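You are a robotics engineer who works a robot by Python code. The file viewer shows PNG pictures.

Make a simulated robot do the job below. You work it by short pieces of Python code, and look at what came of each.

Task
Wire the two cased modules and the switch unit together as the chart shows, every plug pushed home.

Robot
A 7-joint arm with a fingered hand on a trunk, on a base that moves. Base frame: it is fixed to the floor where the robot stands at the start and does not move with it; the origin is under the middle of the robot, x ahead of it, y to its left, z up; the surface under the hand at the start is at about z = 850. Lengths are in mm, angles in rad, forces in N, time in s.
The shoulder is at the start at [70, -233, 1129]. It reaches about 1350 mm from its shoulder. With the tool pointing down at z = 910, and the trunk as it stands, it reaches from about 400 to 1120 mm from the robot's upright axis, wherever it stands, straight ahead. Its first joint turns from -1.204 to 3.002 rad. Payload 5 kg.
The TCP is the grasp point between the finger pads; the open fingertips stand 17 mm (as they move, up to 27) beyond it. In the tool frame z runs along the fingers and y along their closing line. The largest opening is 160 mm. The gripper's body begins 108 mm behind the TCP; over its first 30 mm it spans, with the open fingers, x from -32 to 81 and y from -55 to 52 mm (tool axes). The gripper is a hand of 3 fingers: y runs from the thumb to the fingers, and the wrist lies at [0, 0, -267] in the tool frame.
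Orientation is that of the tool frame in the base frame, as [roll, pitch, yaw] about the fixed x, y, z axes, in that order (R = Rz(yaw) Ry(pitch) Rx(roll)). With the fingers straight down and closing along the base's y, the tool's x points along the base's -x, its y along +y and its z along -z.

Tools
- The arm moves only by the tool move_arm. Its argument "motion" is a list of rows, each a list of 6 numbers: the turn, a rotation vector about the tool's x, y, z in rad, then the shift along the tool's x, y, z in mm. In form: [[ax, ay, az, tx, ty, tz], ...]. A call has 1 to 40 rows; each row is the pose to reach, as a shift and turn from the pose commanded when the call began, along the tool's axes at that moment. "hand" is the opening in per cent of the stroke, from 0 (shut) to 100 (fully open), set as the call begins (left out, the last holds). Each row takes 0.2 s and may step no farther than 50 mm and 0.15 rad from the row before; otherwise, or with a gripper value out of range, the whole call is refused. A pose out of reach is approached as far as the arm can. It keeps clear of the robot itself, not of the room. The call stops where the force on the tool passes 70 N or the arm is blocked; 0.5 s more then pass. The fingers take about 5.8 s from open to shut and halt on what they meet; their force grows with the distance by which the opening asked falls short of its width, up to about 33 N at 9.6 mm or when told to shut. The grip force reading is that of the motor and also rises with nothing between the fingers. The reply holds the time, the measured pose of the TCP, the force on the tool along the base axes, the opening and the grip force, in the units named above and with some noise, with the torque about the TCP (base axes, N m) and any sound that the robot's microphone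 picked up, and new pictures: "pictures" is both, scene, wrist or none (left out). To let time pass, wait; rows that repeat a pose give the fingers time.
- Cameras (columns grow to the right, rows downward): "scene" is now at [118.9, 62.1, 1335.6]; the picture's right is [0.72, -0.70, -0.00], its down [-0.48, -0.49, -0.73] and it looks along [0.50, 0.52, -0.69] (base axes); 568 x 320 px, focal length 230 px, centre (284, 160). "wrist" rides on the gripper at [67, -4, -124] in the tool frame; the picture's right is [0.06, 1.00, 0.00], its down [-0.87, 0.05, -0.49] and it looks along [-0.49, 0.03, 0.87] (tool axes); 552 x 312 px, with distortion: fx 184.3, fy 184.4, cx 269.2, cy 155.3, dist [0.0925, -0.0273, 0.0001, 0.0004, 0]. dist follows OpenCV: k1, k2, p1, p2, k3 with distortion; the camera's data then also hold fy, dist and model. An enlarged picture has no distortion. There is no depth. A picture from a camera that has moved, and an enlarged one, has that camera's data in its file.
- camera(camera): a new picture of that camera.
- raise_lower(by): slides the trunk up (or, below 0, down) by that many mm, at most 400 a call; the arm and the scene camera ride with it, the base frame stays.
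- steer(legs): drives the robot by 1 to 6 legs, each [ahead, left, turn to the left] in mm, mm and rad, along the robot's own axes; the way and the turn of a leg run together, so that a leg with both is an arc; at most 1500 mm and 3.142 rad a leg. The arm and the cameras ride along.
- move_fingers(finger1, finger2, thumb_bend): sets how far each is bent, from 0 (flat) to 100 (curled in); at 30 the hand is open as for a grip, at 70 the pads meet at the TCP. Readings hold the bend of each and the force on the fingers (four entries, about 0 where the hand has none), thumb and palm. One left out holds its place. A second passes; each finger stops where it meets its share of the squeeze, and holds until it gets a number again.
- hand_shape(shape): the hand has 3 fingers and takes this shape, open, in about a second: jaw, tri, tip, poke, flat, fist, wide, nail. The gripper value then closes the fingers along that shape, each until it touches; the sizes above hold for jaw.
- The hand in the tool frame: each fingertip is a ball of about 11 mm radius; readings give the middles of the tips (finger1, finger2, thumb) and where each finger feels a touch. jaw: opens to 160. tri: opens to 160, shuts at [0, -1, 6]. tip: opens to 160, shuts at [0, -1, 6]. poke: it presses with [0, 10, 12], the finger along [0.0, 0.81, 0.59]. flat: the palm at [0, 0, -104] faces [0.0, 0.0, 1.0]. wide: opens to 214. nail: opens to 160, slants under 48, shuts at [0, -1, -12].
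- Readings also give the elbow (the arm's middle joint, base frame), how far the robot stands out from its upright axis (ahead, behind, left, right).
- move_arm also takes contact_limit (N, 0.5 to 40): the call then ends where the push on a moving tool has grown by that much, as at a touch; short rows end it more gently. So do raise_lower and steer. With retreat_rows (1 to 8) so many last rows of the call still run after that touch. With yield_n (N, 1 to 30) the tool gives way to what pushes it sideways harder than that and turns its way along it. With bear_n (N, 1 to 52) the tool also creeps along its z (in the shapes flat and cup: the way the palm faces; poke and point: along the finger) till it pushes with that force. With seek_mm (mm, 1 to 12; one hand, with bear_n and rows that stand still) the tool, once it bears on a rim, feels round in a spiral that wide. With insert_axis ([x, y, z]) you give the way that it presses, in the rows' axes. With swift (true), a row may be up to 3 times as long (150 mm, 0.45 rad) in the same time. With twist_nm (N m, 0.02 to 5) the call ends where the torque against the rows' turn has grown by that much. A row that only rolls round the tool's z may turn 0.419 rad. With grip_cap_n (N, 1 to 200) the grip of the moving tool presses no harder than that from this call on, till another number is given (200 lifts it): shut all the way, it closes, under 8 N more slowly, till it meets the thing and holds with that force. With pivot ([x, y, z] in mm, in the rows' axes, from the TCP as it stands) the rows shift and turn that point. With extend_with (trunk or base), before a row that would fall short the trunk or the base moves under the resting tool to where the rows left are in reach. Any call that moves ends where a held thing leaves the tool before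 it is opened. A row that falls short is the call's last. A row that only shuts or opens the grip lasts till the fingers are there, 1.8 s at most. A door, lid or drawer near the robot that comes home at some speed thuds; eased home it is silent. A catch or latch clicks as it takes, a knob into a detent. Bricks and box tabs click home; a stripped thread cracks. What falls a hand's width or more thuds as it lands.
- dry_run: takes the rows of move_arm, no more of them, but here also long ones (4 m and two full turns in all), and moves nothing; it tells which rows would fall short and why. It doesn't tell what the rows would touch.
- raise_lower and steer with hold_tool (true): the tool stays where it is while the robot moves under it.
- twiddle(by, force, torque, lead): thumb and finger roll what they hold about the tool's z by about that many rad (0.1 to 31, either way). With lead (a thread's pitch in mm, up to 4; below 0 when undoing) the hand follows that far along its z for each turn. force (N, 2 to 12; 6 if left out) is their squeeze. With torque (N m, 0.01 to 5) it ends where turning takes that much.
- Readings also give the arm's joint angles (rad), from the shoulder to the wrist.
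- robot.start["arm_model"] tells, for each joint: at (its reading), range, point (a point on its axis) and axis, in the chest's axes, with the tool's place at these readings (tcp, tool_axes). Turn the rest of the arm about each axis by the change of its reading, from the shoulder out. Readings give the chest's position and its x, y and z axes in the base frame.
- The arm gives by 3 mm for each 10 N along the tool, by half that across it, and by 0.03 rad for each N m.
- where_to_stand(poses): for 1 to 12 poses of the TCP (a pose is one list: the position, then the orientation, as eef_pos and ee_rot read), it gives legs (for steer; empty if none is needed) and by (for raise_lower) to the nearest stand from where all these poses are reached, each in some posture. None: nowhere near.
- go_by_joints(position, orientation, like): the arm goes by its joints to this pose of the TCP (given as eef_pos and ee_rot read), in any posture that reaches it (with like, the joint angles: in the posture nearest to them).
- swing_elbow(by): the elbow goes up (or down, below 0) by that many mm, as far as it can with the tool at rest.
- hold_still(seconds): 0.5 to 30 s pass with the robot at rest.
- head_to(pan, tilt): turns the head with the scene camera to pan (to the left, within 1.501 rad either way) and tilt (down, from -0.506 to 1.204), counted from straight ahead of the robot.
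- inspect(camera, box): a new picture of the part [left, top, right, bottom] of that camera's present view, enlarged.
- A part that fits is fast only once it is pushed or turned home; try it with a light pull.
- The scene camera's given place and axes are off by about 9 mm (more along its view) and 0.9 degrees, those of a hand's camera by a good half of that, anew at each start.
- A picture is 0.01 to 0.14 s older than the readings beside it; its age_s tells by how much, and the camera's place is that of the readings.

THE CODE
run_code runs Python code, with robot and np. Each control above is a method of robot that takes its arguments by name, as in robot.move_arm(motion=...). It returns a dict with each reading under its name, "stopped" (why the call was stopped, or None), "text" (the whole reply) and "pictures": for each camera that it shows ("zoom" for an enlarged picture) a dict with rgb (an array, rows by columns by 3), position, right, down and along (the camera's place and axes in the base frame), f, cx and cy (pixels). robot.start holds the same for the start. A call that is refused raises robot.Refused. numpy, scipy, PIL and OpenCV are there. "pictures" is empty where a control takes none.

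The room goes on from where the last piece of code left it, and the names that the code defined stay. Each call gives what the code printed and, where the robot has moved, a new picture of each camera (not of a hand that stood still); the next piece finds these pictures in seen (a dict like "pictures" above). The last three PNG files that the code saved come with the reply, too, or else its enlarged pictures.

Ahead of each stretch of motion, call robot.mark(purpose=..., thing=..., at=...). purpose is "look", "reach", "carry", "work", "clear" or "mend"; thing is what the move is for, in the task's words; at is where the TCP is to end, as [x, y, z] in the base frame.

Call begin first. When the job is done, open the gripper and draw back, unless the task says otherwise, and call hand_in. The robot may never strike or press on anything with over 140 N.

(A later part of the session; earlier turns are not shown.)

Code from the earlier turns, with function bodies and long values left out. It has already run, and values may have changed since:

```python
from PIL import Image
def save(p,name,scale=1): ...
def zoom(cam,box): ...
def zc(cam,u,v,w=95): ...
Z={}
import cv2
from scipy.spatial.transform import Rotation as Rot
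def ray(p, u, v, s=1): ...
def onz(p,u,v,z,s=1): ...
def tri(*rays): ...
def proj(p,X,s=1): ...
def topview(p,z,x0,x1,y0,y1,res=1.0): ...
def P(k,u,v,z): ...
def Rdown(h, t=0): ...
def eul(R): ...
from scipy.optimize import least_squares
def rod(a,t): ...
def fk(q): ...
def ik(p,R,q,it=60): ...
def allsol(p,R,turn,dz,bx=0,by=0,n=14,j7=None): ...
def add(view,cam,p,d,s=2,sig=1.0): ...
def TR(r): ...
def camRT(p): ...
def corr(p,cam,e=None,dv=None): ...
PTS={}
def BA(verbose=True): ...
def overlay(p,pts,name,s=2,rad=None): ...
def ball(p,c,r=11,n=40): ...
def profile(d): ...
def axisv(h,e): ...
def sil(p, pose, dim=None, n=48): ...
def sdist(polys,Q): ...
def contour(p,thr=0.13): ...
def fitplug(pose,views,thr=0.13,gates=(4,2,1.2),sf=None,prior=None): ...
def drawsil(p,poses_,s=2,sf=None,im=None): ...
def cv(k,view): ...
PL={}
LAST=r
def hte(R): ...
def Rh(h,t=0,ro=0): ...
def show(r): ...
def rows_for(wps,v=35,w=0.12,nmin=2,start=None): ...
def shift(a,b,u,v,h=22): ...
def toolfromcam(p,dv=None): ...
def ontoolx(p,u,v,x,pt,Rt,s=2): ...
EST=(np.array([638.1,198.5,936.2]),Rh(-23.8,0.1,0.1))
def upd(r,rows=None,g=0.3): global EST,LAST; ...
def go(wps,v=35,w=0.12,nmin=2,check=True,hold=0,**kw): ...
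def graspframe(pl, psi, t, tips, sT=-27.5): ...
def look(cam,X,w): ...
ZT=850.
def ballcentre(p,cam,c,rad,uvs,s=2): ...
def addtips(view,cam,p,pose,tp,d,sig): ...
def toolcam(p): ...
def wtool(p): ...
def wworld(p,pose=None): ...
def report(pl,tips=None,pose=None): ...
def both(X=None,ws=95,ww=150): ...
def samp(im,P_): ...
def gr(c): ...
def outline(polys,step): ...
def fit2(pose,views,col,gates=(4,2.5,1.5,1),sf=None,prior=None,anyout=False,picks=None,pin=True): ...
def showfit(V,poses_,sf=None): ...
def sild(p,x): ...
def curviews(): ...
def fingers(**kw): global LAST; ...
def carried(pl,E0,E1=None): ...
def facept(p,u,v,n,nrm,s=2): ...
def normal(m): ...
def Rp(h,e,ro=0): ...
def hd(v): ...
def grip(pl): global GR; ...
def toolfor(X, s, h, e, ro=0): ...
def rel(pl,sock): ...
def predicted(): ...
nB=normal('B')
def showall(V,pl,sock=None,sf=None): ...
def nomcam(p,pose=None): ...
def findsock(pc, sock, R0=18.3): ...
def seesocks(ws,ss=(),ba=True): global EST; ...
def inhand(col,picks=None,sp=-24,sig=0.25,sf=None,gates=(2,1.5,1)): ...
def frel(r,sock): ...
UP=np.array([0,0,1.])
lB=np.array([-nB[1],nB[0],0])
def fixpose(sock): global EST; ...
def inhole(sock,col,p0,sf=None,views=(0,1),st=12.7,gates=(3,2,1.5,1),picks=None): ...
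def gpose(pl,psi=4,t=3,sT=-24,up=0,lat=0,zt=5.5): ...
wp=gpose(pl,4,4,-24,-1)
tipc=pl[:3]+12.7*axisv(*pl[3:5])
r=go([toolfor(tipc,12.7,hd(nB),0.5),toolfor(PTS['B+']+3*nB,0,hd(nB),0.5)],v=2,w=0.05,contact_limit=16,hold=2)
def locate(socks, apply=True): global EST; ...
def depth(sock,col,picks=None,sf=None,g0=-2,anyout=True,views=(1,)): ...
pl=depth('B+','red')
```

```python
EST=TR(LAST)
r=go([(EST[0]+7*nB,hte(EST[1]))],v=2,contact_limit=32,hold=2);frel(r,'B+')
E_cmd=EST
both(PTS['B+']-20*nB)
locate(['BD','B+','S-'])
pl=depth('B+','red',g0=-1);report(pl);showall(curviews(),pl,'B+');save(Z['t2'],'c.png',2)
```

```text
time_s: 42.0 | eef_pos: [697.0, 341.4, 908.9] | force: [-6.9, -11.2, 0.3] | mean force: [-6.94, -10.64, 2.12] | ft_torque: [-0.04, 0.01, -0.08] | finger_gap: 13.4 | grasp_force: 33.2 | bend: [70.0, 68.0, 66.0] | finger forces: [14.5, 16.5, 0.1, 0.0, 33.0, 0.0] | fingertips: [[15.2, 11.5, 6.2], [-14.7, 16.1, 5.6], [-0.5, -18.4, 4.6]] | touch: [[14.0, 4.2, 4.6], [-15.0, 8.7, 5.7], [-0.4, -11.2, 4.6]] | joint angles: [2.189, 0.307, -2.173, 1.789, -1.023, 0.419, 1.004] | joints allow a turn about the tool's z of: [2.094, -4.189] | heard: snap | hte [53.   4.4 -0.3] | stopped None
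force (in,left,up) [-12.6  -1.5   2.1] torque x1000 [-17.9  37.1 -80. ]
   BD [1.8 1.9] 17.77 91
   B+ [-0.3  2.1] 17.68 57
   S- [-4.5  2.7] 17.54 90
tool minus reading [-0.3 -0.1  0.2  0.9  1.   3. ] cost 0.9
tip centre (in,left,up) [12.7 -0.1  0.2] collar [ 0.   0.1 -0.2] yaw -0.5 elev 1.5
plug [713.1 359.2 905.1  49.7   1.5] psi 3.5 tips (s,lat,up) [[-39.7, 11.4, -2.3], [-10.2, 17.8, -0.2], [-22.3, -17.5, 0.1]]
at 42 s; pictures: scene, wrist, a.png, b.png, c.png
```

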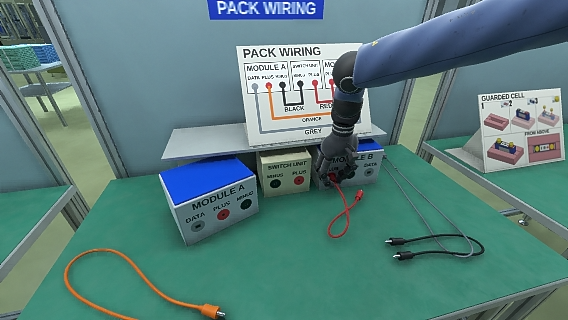

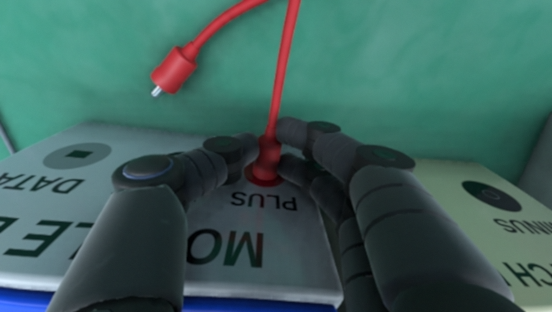

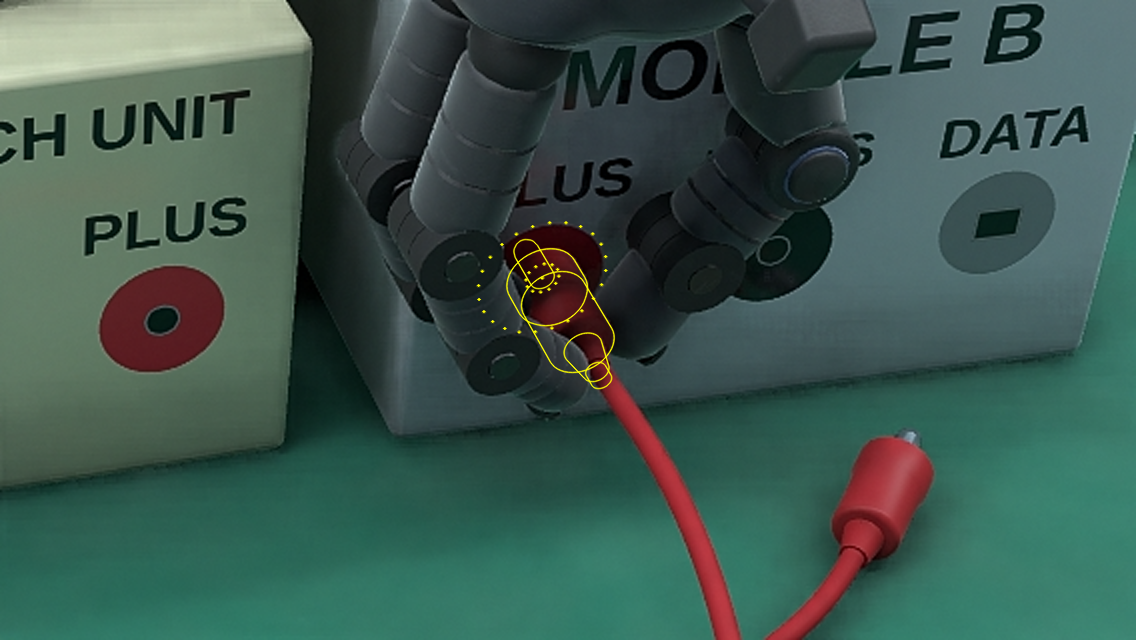

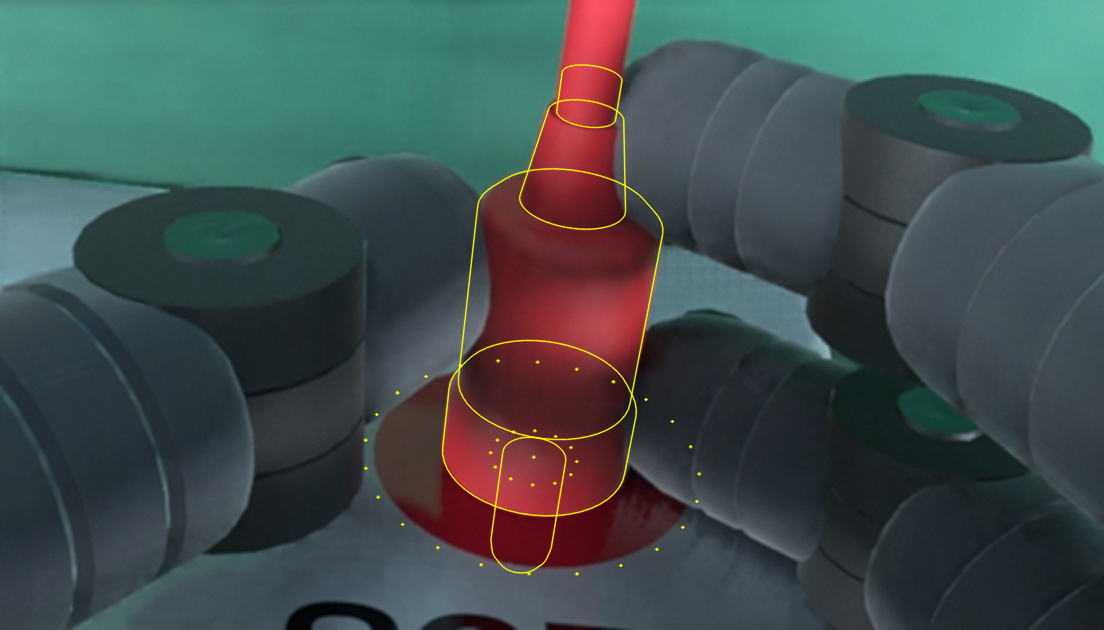

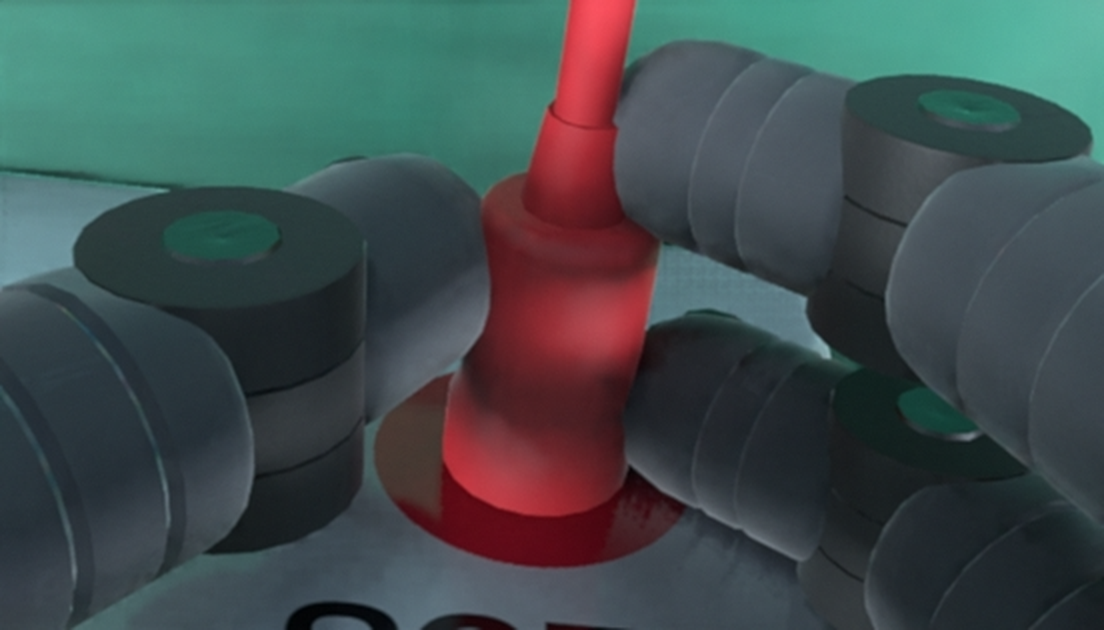

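```python
EST=TR(LAST)
robot.mark(purpose='work',thing='light pull on the red plug in module B PLUS',at=(EST[0]-5.5*nB).tolist())
r=go([(EST[0]-5.6*nB,hte(EST[1]))],v=3,hold=2);frel(r,'B+')
both(PTS['B+']-20*nB)
locate(['BD','B+','S-'])
pl=depth('B+','red',g0=-0.5)
sc_=corr(robot.camera(camera='scene')['pictures']['scene'],'scene')
X=onz(sc_,360,194,862);both(X,95,130);V=curviews()
pl,e=fit2(np.r_[X+14*axisv(10,5),10,5],V,'red',gates=(8,6,4,2.5,1.5,1),pin=False);print(pl,e);showfit(V,[pl])
```

```text
time_s: 43.2 | eef_pos: [695.9, 340.0, 909.8] | force: [5.8, 3.4, 0.9] | mean force: [5.59, 3.19, 0.78] | ft_torque: [0.04, -0.07, -0.07] | finger_gap: 13.4 | grasp_force: 32.8 | bend: [70.0, 68.0, 66.0] | finger forces: [13.7, 15.2, 0.1, 0.0, 32.3, 0.0] | fingertips: [[15.2, 11.5, 6.2], [-14.7, 16.1, 5.6], [-0.5, -18.4, 4.6]] | touch: [[14.4, 4.0, 5.1], [-15.2, 8.1, 5.1], [-0.7, -10.8, 4.7]] | joint angles: [2.192, 0.314, -2.169, 1.801, -1.023, 0.408, 1.011] | joints allow a turn about the tool's z of: [2.094, -4.189] | hte [53.1  4.7 -0.3] | stopped None
force (in,left,up) [ 6.  -2.3  0.8] torque x1000 [-28.2 -75.5 -70. ]
   BD [-5.7 -4.8] 18.82 79
   B+ [-1.7 -3.1] 17.96 19
   S- [ 6.1 -4.5] 18.63 87
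tool minus reading [ 0.1  1.1 -0.5  0.7  0.9 -0.6] cost 0.8
tip centre (in,left,up) [13.  -0.1  0.3] collar [ 0.3  0.2 -0.2] yaw -1.2 elev 2.4
[752.  262.9 861.6   8.2   1.2] 0.08
at 43 s; pictures: scene, wrist, a.png, b.png
```

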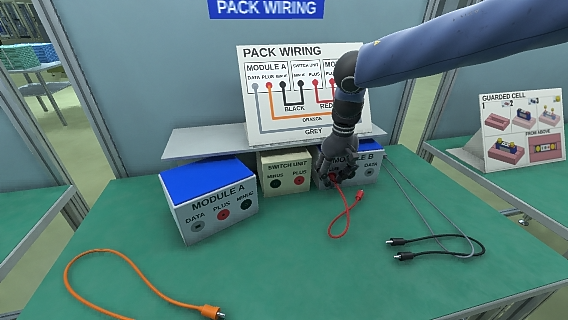

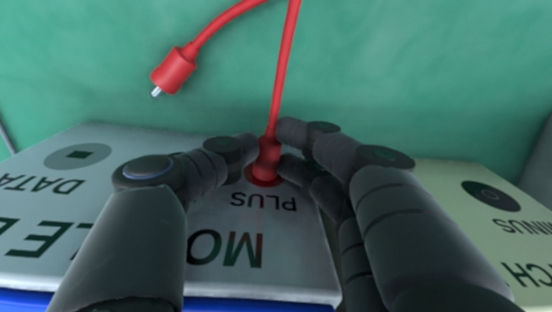

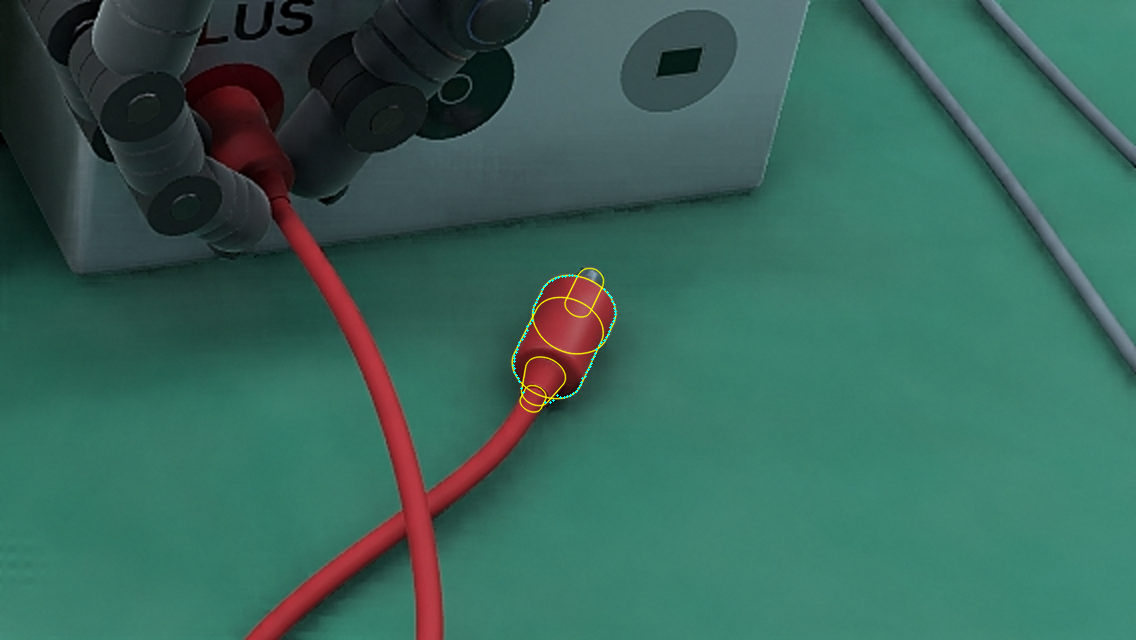

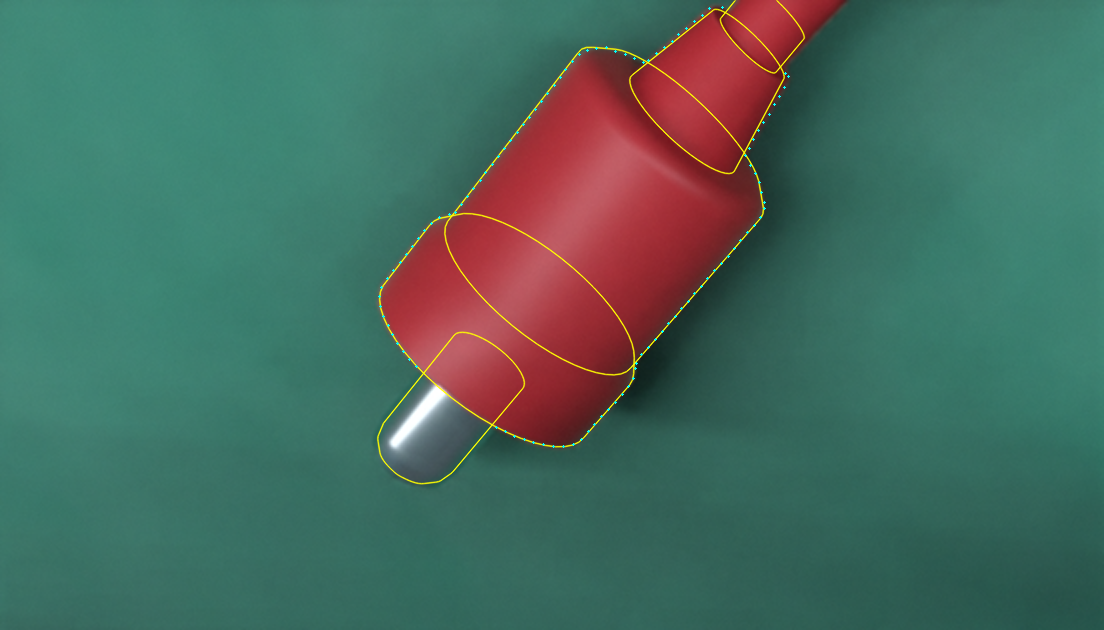

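```python
PL['r1']=pl
Z['loop']=zc('scene',335,205,135);save(Z['loop'],'a.png',2)
def tview(p,z,cx,cy,w,h,res=0.5,ang=52.):
    # top view with the bench's normal up; grid in base coordinates
    n=axisv(ang,0)[:2];l=np.array([n[1],-n[0]])
    J,I=np.meshgrid(np.arange(int(w/res)),np.arange(int(h/res)))
    XY=np.array([cx,cy])+((J*res-w/2)[...,None]*l+(h/2-I*res)[...,None]*n)
    uv=proj(p,np.c_[XY.reshape(-1,2),np.full(I.size,z)])-.5
    im=cv2.remap(np.asarray(p['rgb']).astype(np.uint8),uv[:,0].reshape(I.shape).astype(np.float32),uv[:,1].reshape(I.shape).astype(np.float32),cv2.INTER_CUBIC)
    for x in range(-300,1300,50):
        for y in range(-400,1000,50):
            d=np.array([x-cx,y-cy]);j=int((d@l+w/2)/res);i=int((h/2-d@n)/res)
            if 0<=j<im.shape[1] and 0<=i<im.shape[0]:
                cv2.circle(im,(j,i),2,(255,255,255),-1)
                if x%100==0 and y%100==0:cv2.putText(im,'%d,%d'%(x,y),(j+3,i-3),0,0.4,(255,255,0))
    return im
Image.fromarray(tview(corr(zc('scene',325,215,200),'scene'),853,620,270,520,400)).save('b.png')
```

```text
at 43 s; pictures: a.png, b.png
```

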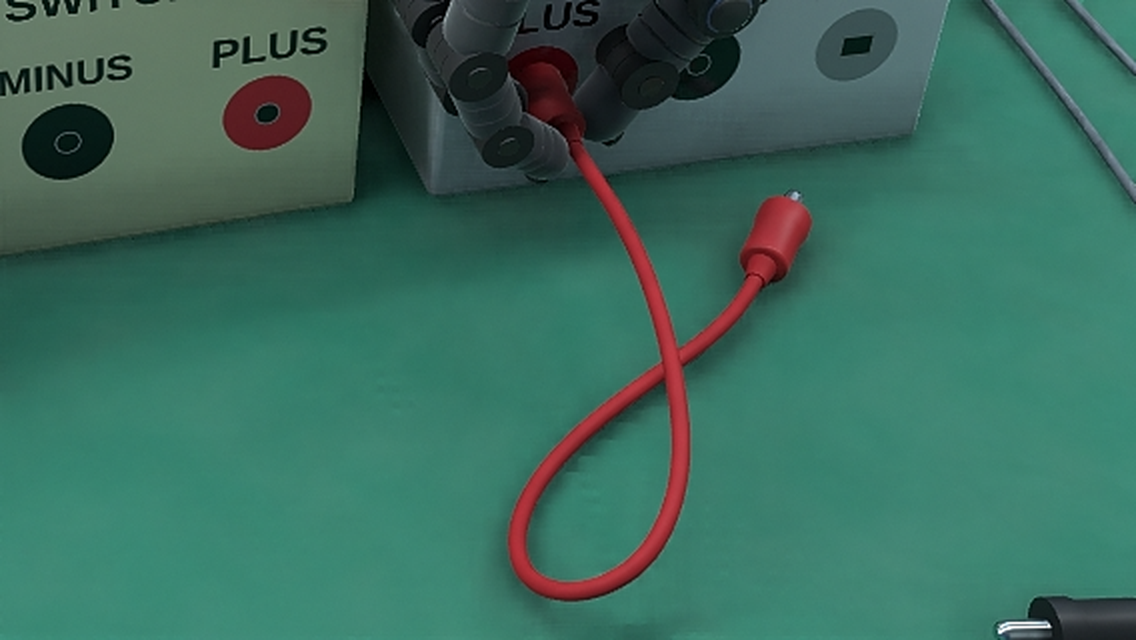

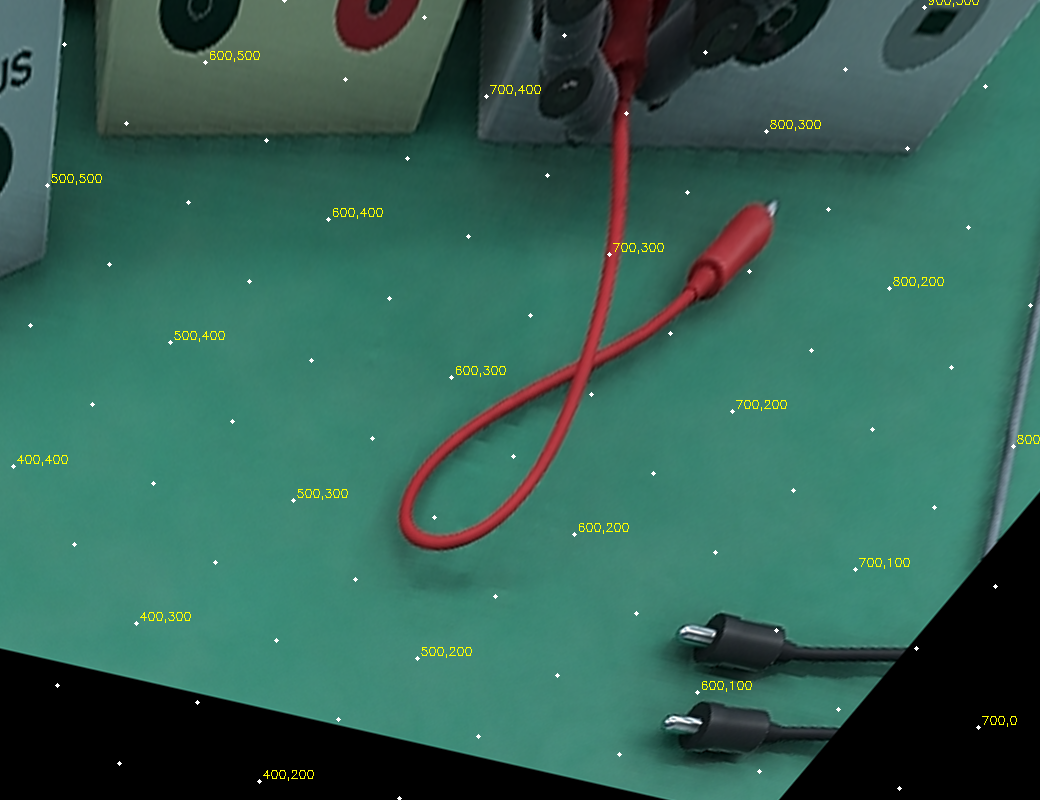

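```python
def handpts(gap=30):
    g=(gap-30)/2;S=[]
    def chain(x,c):
        for a,b in zip(c[:-1],c[1:]):
            for t in np.linspace(0,1,5):q=np.array(a)*(1-t)+np.array(b)*t;S.append([x,q[0],q[1],q[2]])
    for x in(-15,15):chain(x,[(25.5+g,5.8,10),(44+.7*g,-12,13),(57+.3*g,-52.5,15),(32,-105,14)])
    chain(0,[(-27-g,5,12),(-37.5-.8*g,-16.5,15),(-60-.5*g,-52.5,19),(-35,-105,17)])
    for x in(-15,15):
        for y in(-35,0,32):
            for z in(-124,-147):S.append([x,y,z,20])
    S.append([70,-4,-132,20])
    for z in(-180,-210,-240):S.append([0,0,z,42])
    S.append([0,0,-267,55])
    return np.array(S,float)
def mkbox(m):
    n=normal(m);l=np.array([-n[1],n[0],0]);c={'A':PTS['A+'],'S':(PTS['S-']+PTS['S+'])/2,'B':PTS['B-']}[m].copy();c[2]=ZT+71
    return c+80*n,np.stack([n,l,UP],1),np.array([80,80 if m=='S' else 110,71.])
BOX={m:mkbox(m) for m in 'ASB'}
def clearance(p,a,gap=30):
    S=handpts(gap);W=p+S[:,:3]@Rh(*a).T;out={}
    for m,(c,R,h) in BOX.items():
        q=np.abs((W-c)@R)-h;d=np.linalg.norm(np.maximum(q,0),axis=1)+np.minimum(q.max(1),0)-S[:,3];out[m]=(round(d.min(),1),S[d.argmin(),:3].round().tolist())
    return {k:v for k,v in out.items() if v[0]<60}
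def tgrasp(pl,lat=0,dz=0,psi=4,t=3,sT=-23.5):
    p,a=gpose(np.r_[pl[:4],0],psi,t,sT*np.cos(np.radians(pl[4])),0,lat);p[2]=ZT+19.3+21*np.sin(np.radians(abs(t)))+dz;return p,a
g=tgrasp(PL['r1'],lat=-2);print(g,clearance(*g))
EST=TR(LAST)
robot.mark(purpose='clear',thing='red plug in module B PLUS',at=(EST[0]-14*nB+42*UP).tolist())
a0=hte(EST[1])
rows=[[0]*6]*2+rows_for([(EST[0]-5*nB+15*UP,a0),(EST[0]-18*nB+42*UP,a0)],v=16,start=EST)
r=upd(robot.move_arm(motion=rows,hand=19),rows,1)
robot.mark(purpose='reach',thing='red lead, second plug',at=g[0].tolist())
r=go([(g[0]+68*UP-10*nB,g[1]+[8,0,0]),(g[0]+30*UP-3*nB,g[1])],v=20)
both(PL['r1'][:3]-15*axisv(*PL['r1'][3:]));V=curviews()
pl,e=fit2(PL['r1'],V,'red',pin=False);report(pl);showfit(V,[pl])
```

```text
(array([727.4, 257.9, 870.4]), array([12.2,  3. , -0.2])) {'B': (np.float64(8.8), [-15.0, 57.0, -52.0])}
time_s: 46.5 | eef_pos: [682.8, 325.6, 949.5] | force: [-0.7, -0.6, 1.2] | ft_torque: [0.01, -0.02, -0.02] | finger_gap: 30.8 | grasp_force: 0.1 | bend: [62.0, 62.0, 62.0] | finger forces: [0.1, 0.1, 0.0, 0.0, 0.0, 0.0] | fingertips: [[15.5, 26.0, 6.4], [-14.6, 26.0, 5.6], [-0.8, -27.9, 5.9]] | joint angles: [2.243, 0.339, -2.138, 1.836, -1.065, 0.447, 1.018] | joints allow a turn about the tool's z of: [2.094, -4.189] | hte [53.1  4.6 -0.7] | stopped None
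time_s: 49.0 | eef_pos: [727.9, 255.0, 901.2] | force: [0.7, -0.3, -0.2] | ft_torque: [0.03, 0.02, -0.04] | finger_gap: 30.8 | grasp_force: 0.0 | bend: [62.0, 62.0, 62.0] | finger forces: [0.0, 0.0, 0.0, 0.0, 0.0, 0.0] | fingertips: [[15.5, 26.0, 6.4], [-14.6, 26.0, 5.6], [-0.2, -27.0, 4.7]] | joint angles: [2.173, 0.445, -2.159, 1.852, -1.133, 0.374, 1.611] | joints allow a turn about the tool's z of: [1.396, -4.712] | hte [12.4  3.2  0.3] | stopped None
plug [749.8 262.  862.9   8.6  -0.5] psi 3.6 tips (s,lat,up) [[-41.3, 21.9, 30.1], [-11.4, 23.8, 32.8], [-22.4, -30.0, 32.9]]
at 49 s; pictures: scene, wrist, a.png, b.png
```

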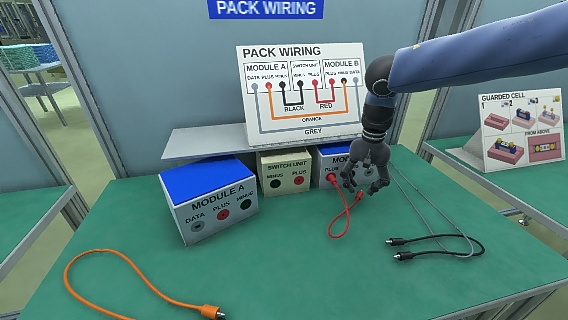

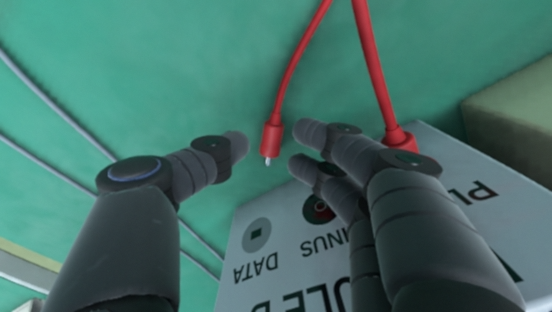

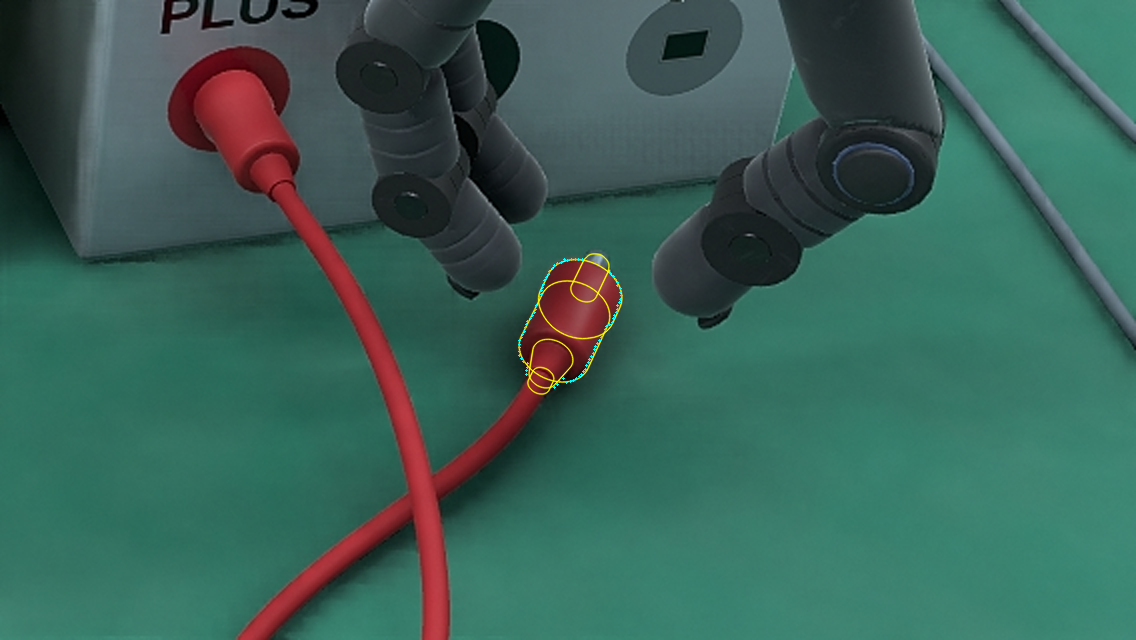

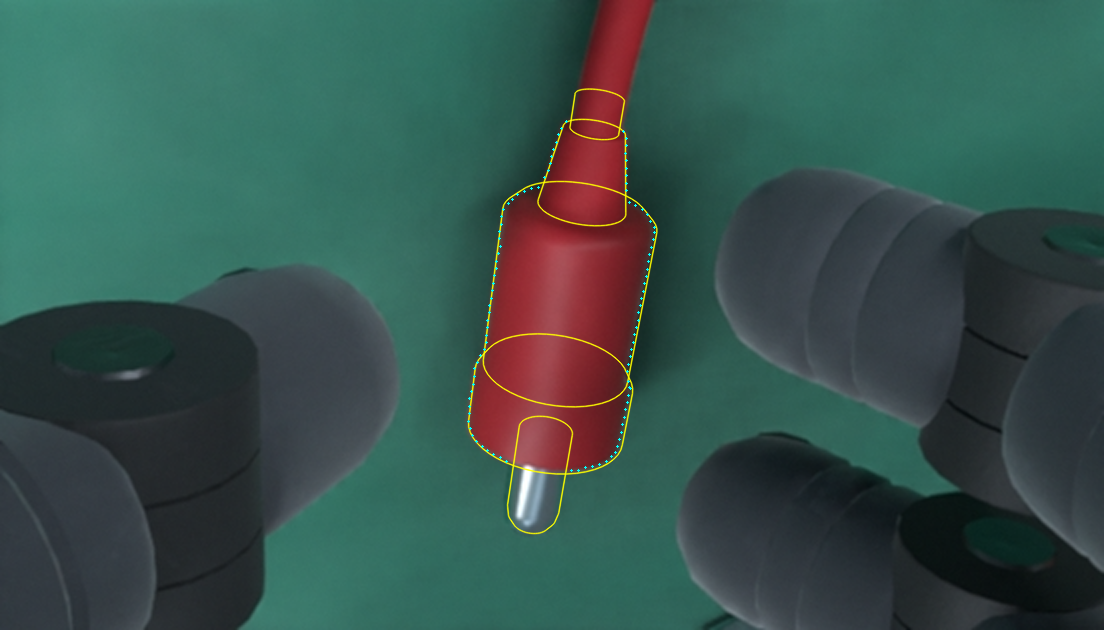

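```python
def relfit(pl,col,sf=None,zc_=None):
    # wrist-only fit, at the known height, so that the result is relative to the hand
    z0=pl[2]-16*np.sin(np.radians(pl[4])) if zc_ is None else zc_
    q,e=fit2(pl,[wworld(Z['t2'])],col,pin=False,sf=sf,gates=(3,1.5,1),prior=lambda x:np.repeat([(x[2]-16*np.sin(np.radians(x[4]))-z0)/1.0,(x[4]-pl[4])/3],60));report(q);return q
pl=relfit(PL['r1'],'red',zc_=860.8)
g=tgrasp(pl,lat=-0.5);print(g,clearance(*g))
r=go([g],v=6,contact_limit=5)
def shut(cap=200,n=1):
    rows=[[0]*6]*n
    return upd(robot.move_arm(motion=rows,hand=0,grip_cap_n=cap),rows)
r=shut()
both();V=curviews()
pl,e=fit2(pl,V,'red',pin=False);report(pl);showfit(V,[pl])
```

```text
plug [750.9 262.1 861.1   8.    1.1] psi 4.2 tips (s,lat,up) [[-41.7, 21.6, 33.1], [-11.7, 23.8, 34.9], [-22.2, -30.1, 35.3]]
(array([726.1, 258.6, 870.4]), array([12. ,  3. , -0.2])) {'B': (np.float64(9.1), [-15.0, 57.0, -52.0])}
time_s: 50.9 | eef_pos: [726.1, 260.0, 871.7] | force: [0.2, -0.3, 0.6] | ft_torque: [-0.01, 0.01, -0.02] | finger_gap: 30.8 | grasp_force: 0.0 | bend: [62.0, 62.0, 62.0] | finger forces: [0.0, 0.0, 0.0, 0.1, 0.0, 0.1] | fingertips: [[15.5, 26.0, 6.4], [-14.6, 26.0, 5.6], [-0.2, -27.0, 4.7]] | joint angles: [2.138, 0.435, -2.173, 1.852, -1.107, 0.34, 1.625] | joints allow a turn about the tool's z of: [1.396, -4.712] | hte [12.5  3.   0.1] | stopped None
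time_s: 52.5 | eef_pos: [726.2, 259.9, 871.6] | force: [0.9, 0.7, -0.7] | mean force: [0.0, -0.03, 0.17] | ft_torque: [0.02, -0.03, 0.0] | finger_gap: 10.5 | grasp_force: 5.1 | bend: [69.0, 67.0, 66.0] | finger forces: [1.1, 2.5, 0.0, 0.0, 4.5, 0.0] | fingertips: [[14.9, 11.2, 6.0], [-15.2, 16.0, 5.1], [0.7, -18.3, 5.1]] | touch: [[13.7, 4.0, 10.6], [-15.4, 7.3, 10.1], [-1.2, -9.9, 8.8]] | joint angles: [2.138, 0.435, -2.173, 1.852, -1.105, 0.34, 1.625] | joints allow a turn about the tool's z of: [1.396, -4.712] | hte [12.5  3.   0.1] | stopped None
plug [752.7 262.4 861.    8.8  -3.7] psi 3.4 tips (s,lat,up) [[-42.1, 11.3, 0.5], [-12.7, 17.9, 4.9], [-26.4, -17.3, 3.2]]
at 53 s; pictures: scene, wrist, a.png, b.png
```

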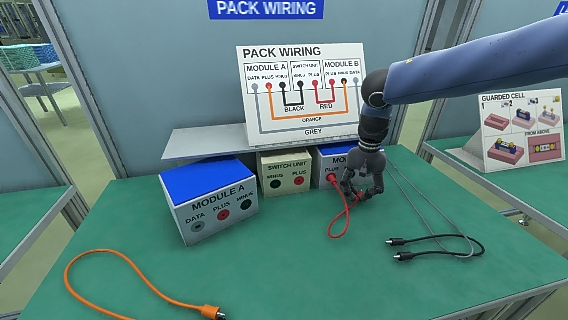

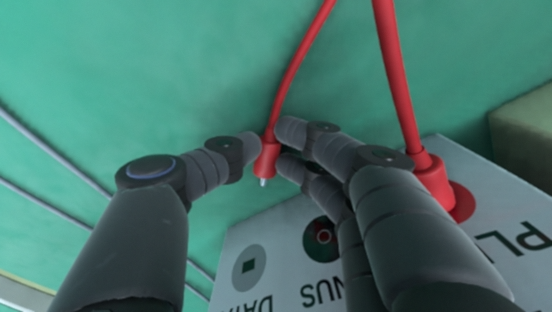

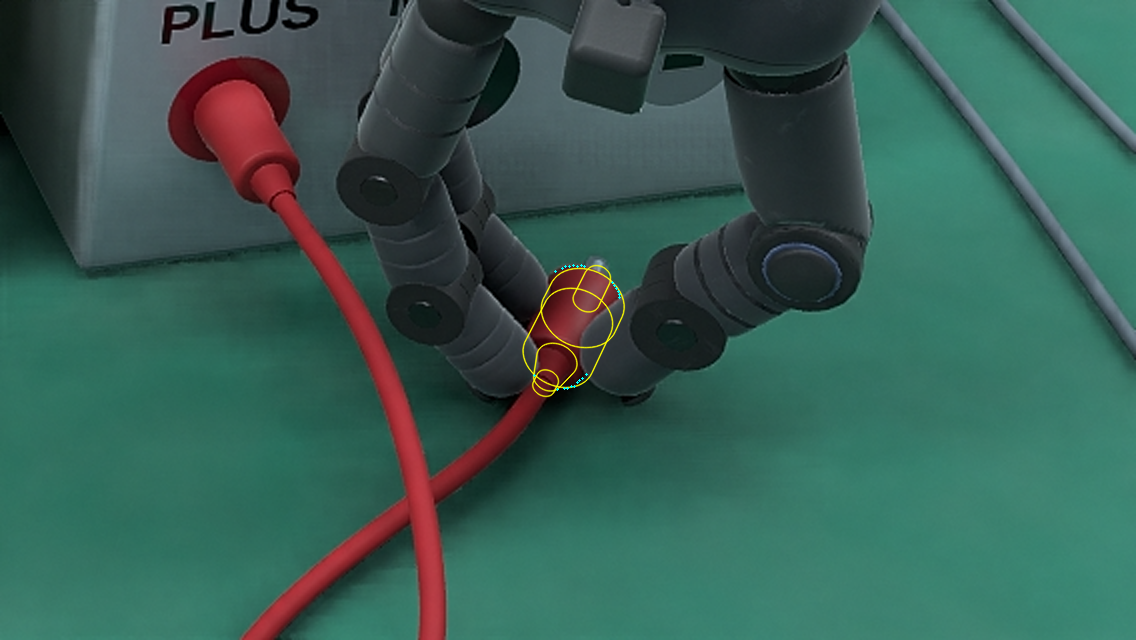

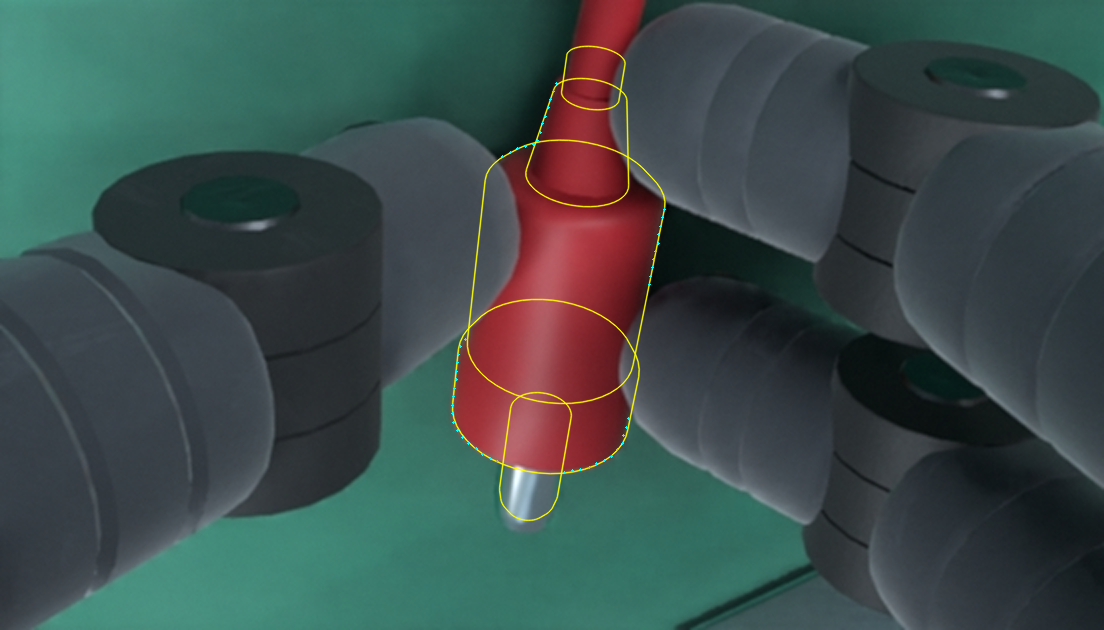

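```python
pl=np.r_[751.5,262.2,861,8.5,1.5];grip(pl)
def flat(X,h):
    p,a=toolfor(np.r_[X[:2],861],0,h,1.5);return p,a
w1=flat(pl[:3]-50*nB+8*lB,14);w2=flat(PTS['B+']-120*nB-30*lB,22);w3=flat(PTS['B+']-122*nB+42*lB,34)
robot.mark(purpose='carry',thing='red lead, second plug: draw it back under the plugged strand',at=w3[0].tolist())
r=go([w1,w2,w3],v=12,w=0.08)
Z['loop']=zc('scene',320,205,150);save(Z['loop'],'a.png',2)
```

```text
time_s: 56.8 | eef_pos: [581.4, 278.3, 872.3] | force: [1.4, -0.8, 3.9] | ft_torque: [0.0, -0.05, -0.02] | finger_gap: 9.9 | grasp_force: 5.5 | bend: [69.0, 68.0, 67.0] | finger forces: [1.0, 2.5, 0.0, 0.0, 7.5, 0.0] | fingertips: [[15.2, 12.7, 6.9], [-14.8, 14.0, 5.8], [0.7, -18.3, 5.1]] | touch: [[14.3, 4.0, 11.3], [-15.1, 7.3, 10.1], [-1.2, -9.9, 8.7]] | joint angles: [2.169, 0.365, -2.091, 2.091, -1.058, 0.293, 1.497] | joints allow a turn about the tool's z of: [1.571, -4.538] | hte [37.4  2.8 -0.3] | stopped None
at 57 s; pictures: scene, wrist, a.png
```

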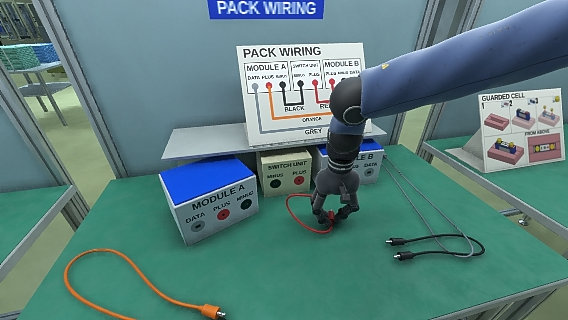

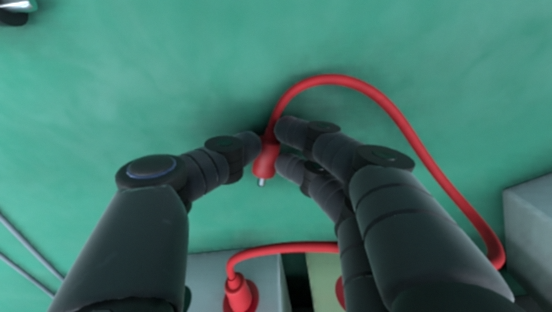

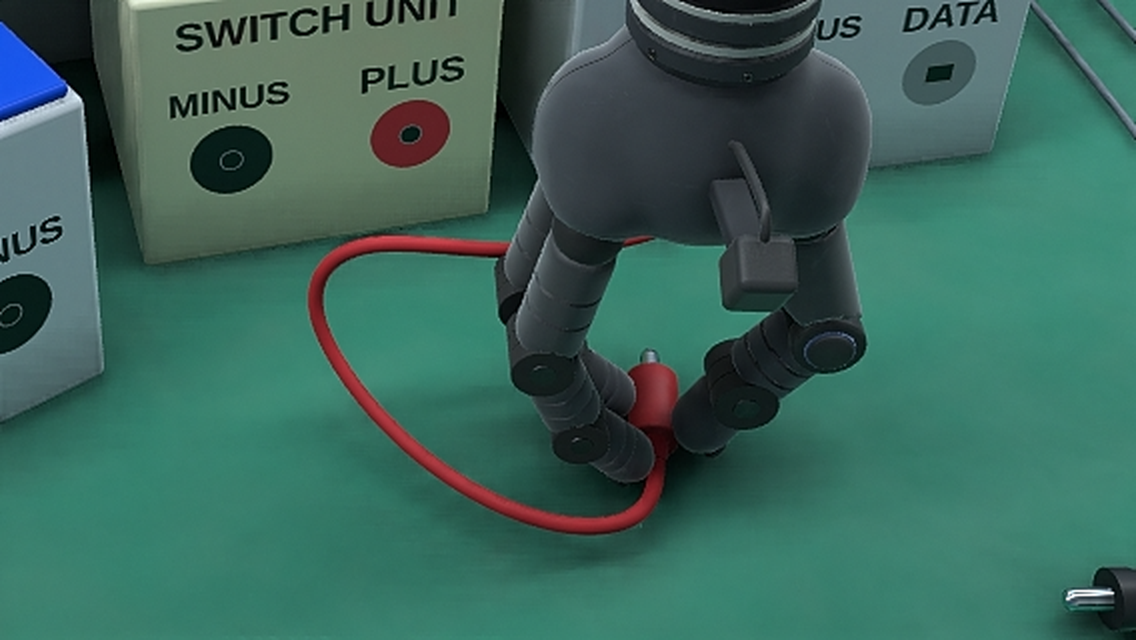

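```python
robot.mark(purpose='mend',thing='red lead, second plug: change to a firmer grip',at=(EST[0]+70*UP).tolist())
rows=[[0]*6]*2+rows_for([(EST[0]+70*UP,hte(EST[1]))],v=18,start=EST)
r=upd(robot.move_arm(motion=rows,hand=30),rows)
LAST=r=robot.hand_shape(shape='nail');show(r)
Z['loop']=zc('scene',320,205,150);save(Z['loop'],'a.png',2)
```

```text
time_s: 59.7 | eef_pos: [581.8, 279.5, 942.1] | force: [-0.5, 0.0, 0.4] | ft_torque: [-0.03, -0.02, 0.05] | finger_gap: 48.2 | grasp_force: 0.0 | bend: [58.0, 58.0, 58.0] | finger forces: [0.1, 0.0, 0.1, 0.0, 0.0, 0.1] | fingertips: [[15.2, 35.1, 5.5], [-14.8, 33.7, 6.1], [-0.2, -35.6, 4.6]] | joint angles: [2.257, 0.382, -2.047, 2.072, -1.098, 0.408, 1.475] | joints allow a turn about the tool's z of: [1.571, -4.538] | hte [37.7  2.9 -0.1] | stopped None
time_s: 60.6 | eef_pos: [581.9, 279.3, 942.5] | force: [-0.3, -0.7, -0.1] | ft_torque: [0.03, 0.01, 0.02] | finger_gap: 158.6 | grasp_force: 0.0 | bend: [31.0, 30.0, 32.0] | finger forces: [0.0, 0.1, 0.0, 0.1, 0.0, 0.0] | fingertips: [[15.0, 89.2, 6.9], [-14.2, 89.8, 7.1], [0.0, -89.2, 5.5]] | joint angles: [2.258, 0.382, -2.047, 2.072, -1.098, 0.41, 1.475] | hte [37.7  2.8 -0.1] | stopped None
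at 61 s; pictures: scene, wrist, a.png
```

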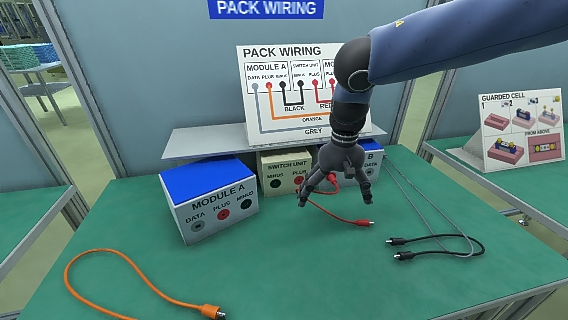

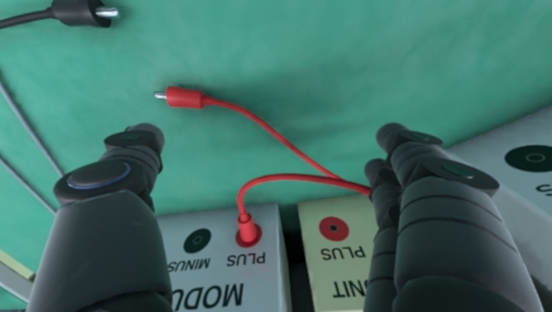

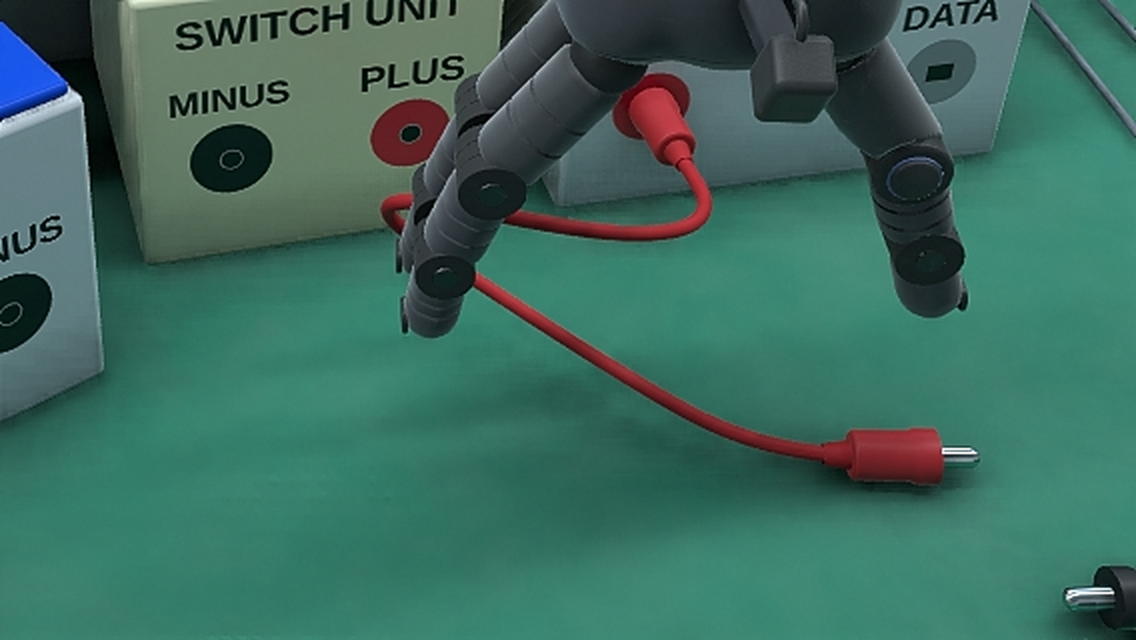

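```python
lv=corr(Z['loop'],'scene');A_=onz(lv,940,456,861,2);B_=onz(lv,825,455,861,2)
both((A_+B_)/2,95,120);V=curviews()
pl,e=fit2(np.r_[A_,hd(A_-B_),1],V,'red',pin=False);print(pl,e);PL['r1']=pl
g=tgrasp(pl,t=2)
robot.mark(purpose='reach',thing='red lead, second plug',at=[g[0][0],g[0][1],853])
r=go([(np.r_[g[0][:2],902],g[1])],nmin=20,hand=22)
both(pl[:3]-15*axisv(*pl[3:])+15*UP,110,170);V=curviews()
```

```text
[636.5 189.5 862.6 -54.3   1.8] 0.13
time_s: 65.1 | eef_pos: [622.9, 210.0, 902.3] | force: [0.7, 0.1, 0.2] | ft_torque: [0.01, -0.03, -0.02] | finger_gap: 35.1 | grasp_force: 0.0 | bend: [66.0, 66.0, 52.0] | finger forces: [0.0, 0.0, 0.0, 0.0, 0.0, 0.0] | fingertips: [[16.0, 27.0, -11.2], [-14.4, 28.1, -11.6], [0.4, -29.3, -12.7]] | joint angles: [2.162, 0.504, -2.037, 2.089, -1.22, 0.353, 2.883] | joints allow a turn about the tool's z of: [0.0, -5.934] | hte [-50.2   2.1   0.2] | stopped None
at 65 s; pictures: scene, wrist, a.png, b.png
```

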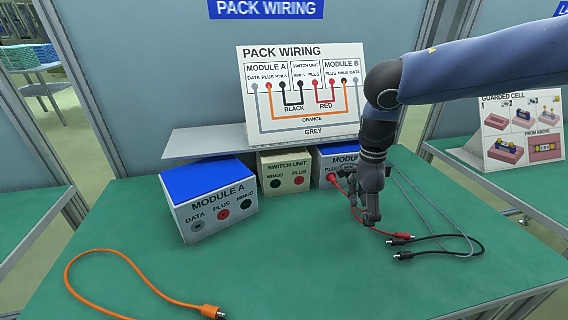

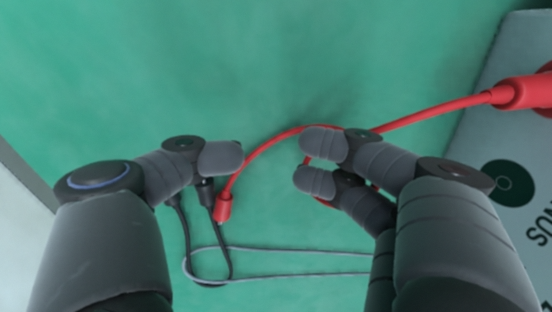

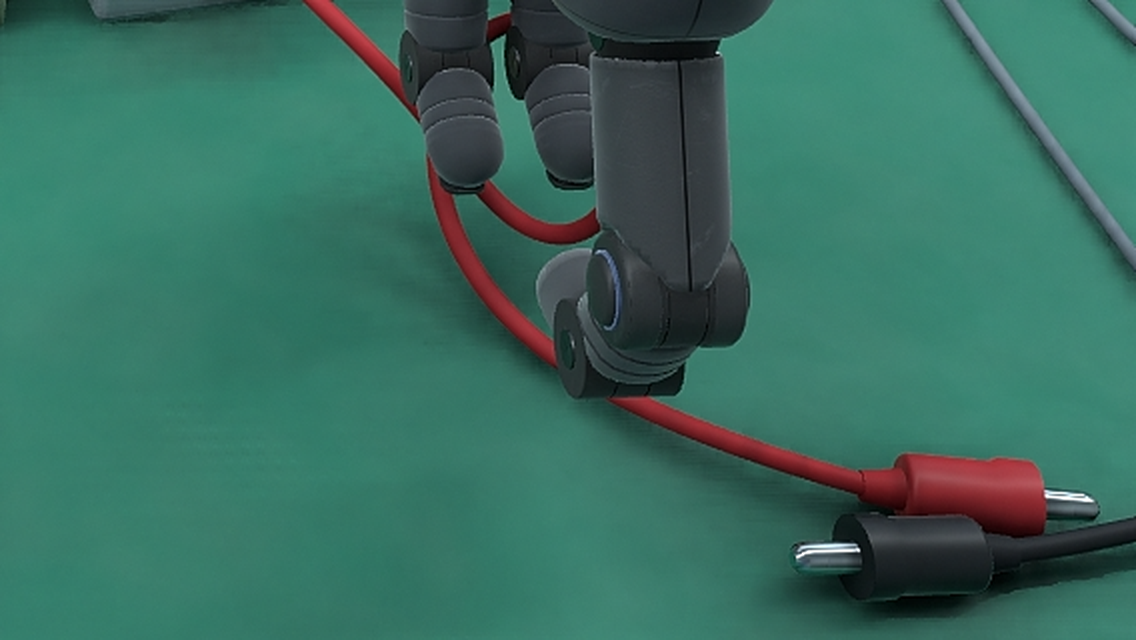

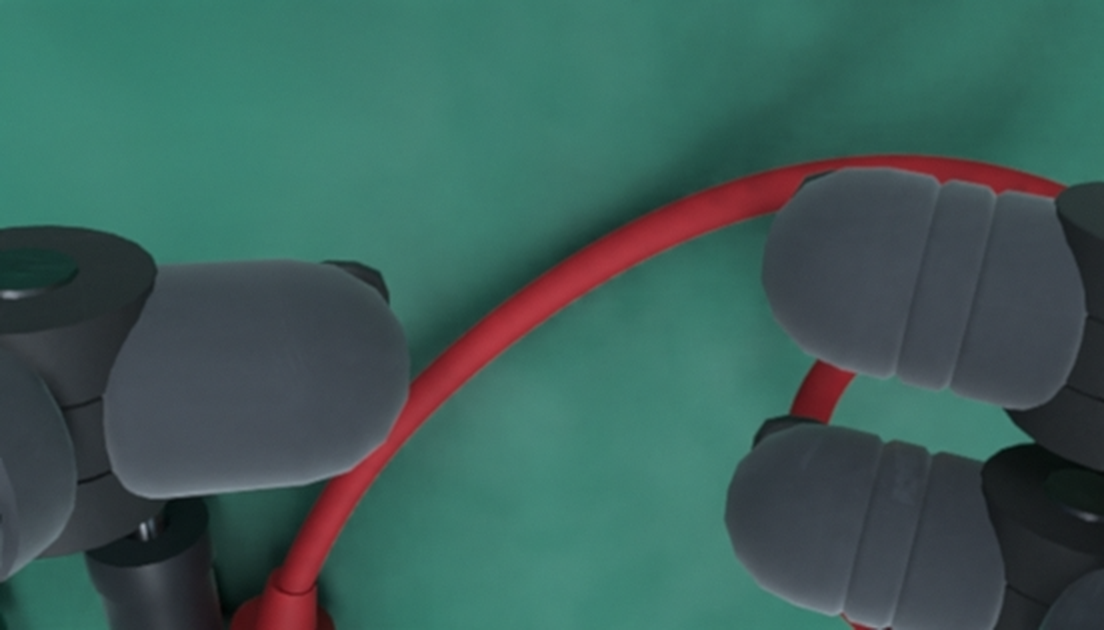

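```python
Z['loop']=zc('scene',375,212,160);save(Z['loop'],'a.png',2)
Z['wl']=zoom('wrist',[120,70,520,300]);save(Z['wl'],'b.png',2)
lv=corr(Z['t1'],'scene');A_=onz(lv,1040,498,861,2);B_=onz(lv,862,485,861,2);print(A_,hd(A_-B_))
wv=wworld(Z['t2'])
for n,a,x in [('f1 dist',(409,68),27.5),('th dist',(566,349),14.1),('th mid',(602,287),16.7)]:print(n,ontoolx(lv,*a,x,*EST))
print('th dist',ontoolx(wv,15,270,14.1,*EST))
sw=wworld(seen['wrist']);print('f1 dist',ontoolx(sw,365,133,27.5,*EST,s=1),'f1 mid',ontoolx(sw,456,169,29.1,*EST,s=1),'th mid',ontoolx(sw,98,173,16.7,*EST,s=1))
```

```text
[662.3  84.9 861. ] -56.227314488866455
f1 dist [ 27.5  49.6 -23.1]
th dist [ 14.1 -53.5 -20.2]
th mid [ 16.7 -71.  -59. ]
th dist [ 14.1 -52.4 -23.1]
f1 dist [ 27.5  51.7 -24.3] f1 mid [ 29.1  67.4 -62.1] th mid [ 16.7 -68.6 -60.8]
at 65 s; pictures: a.png, b.png
```

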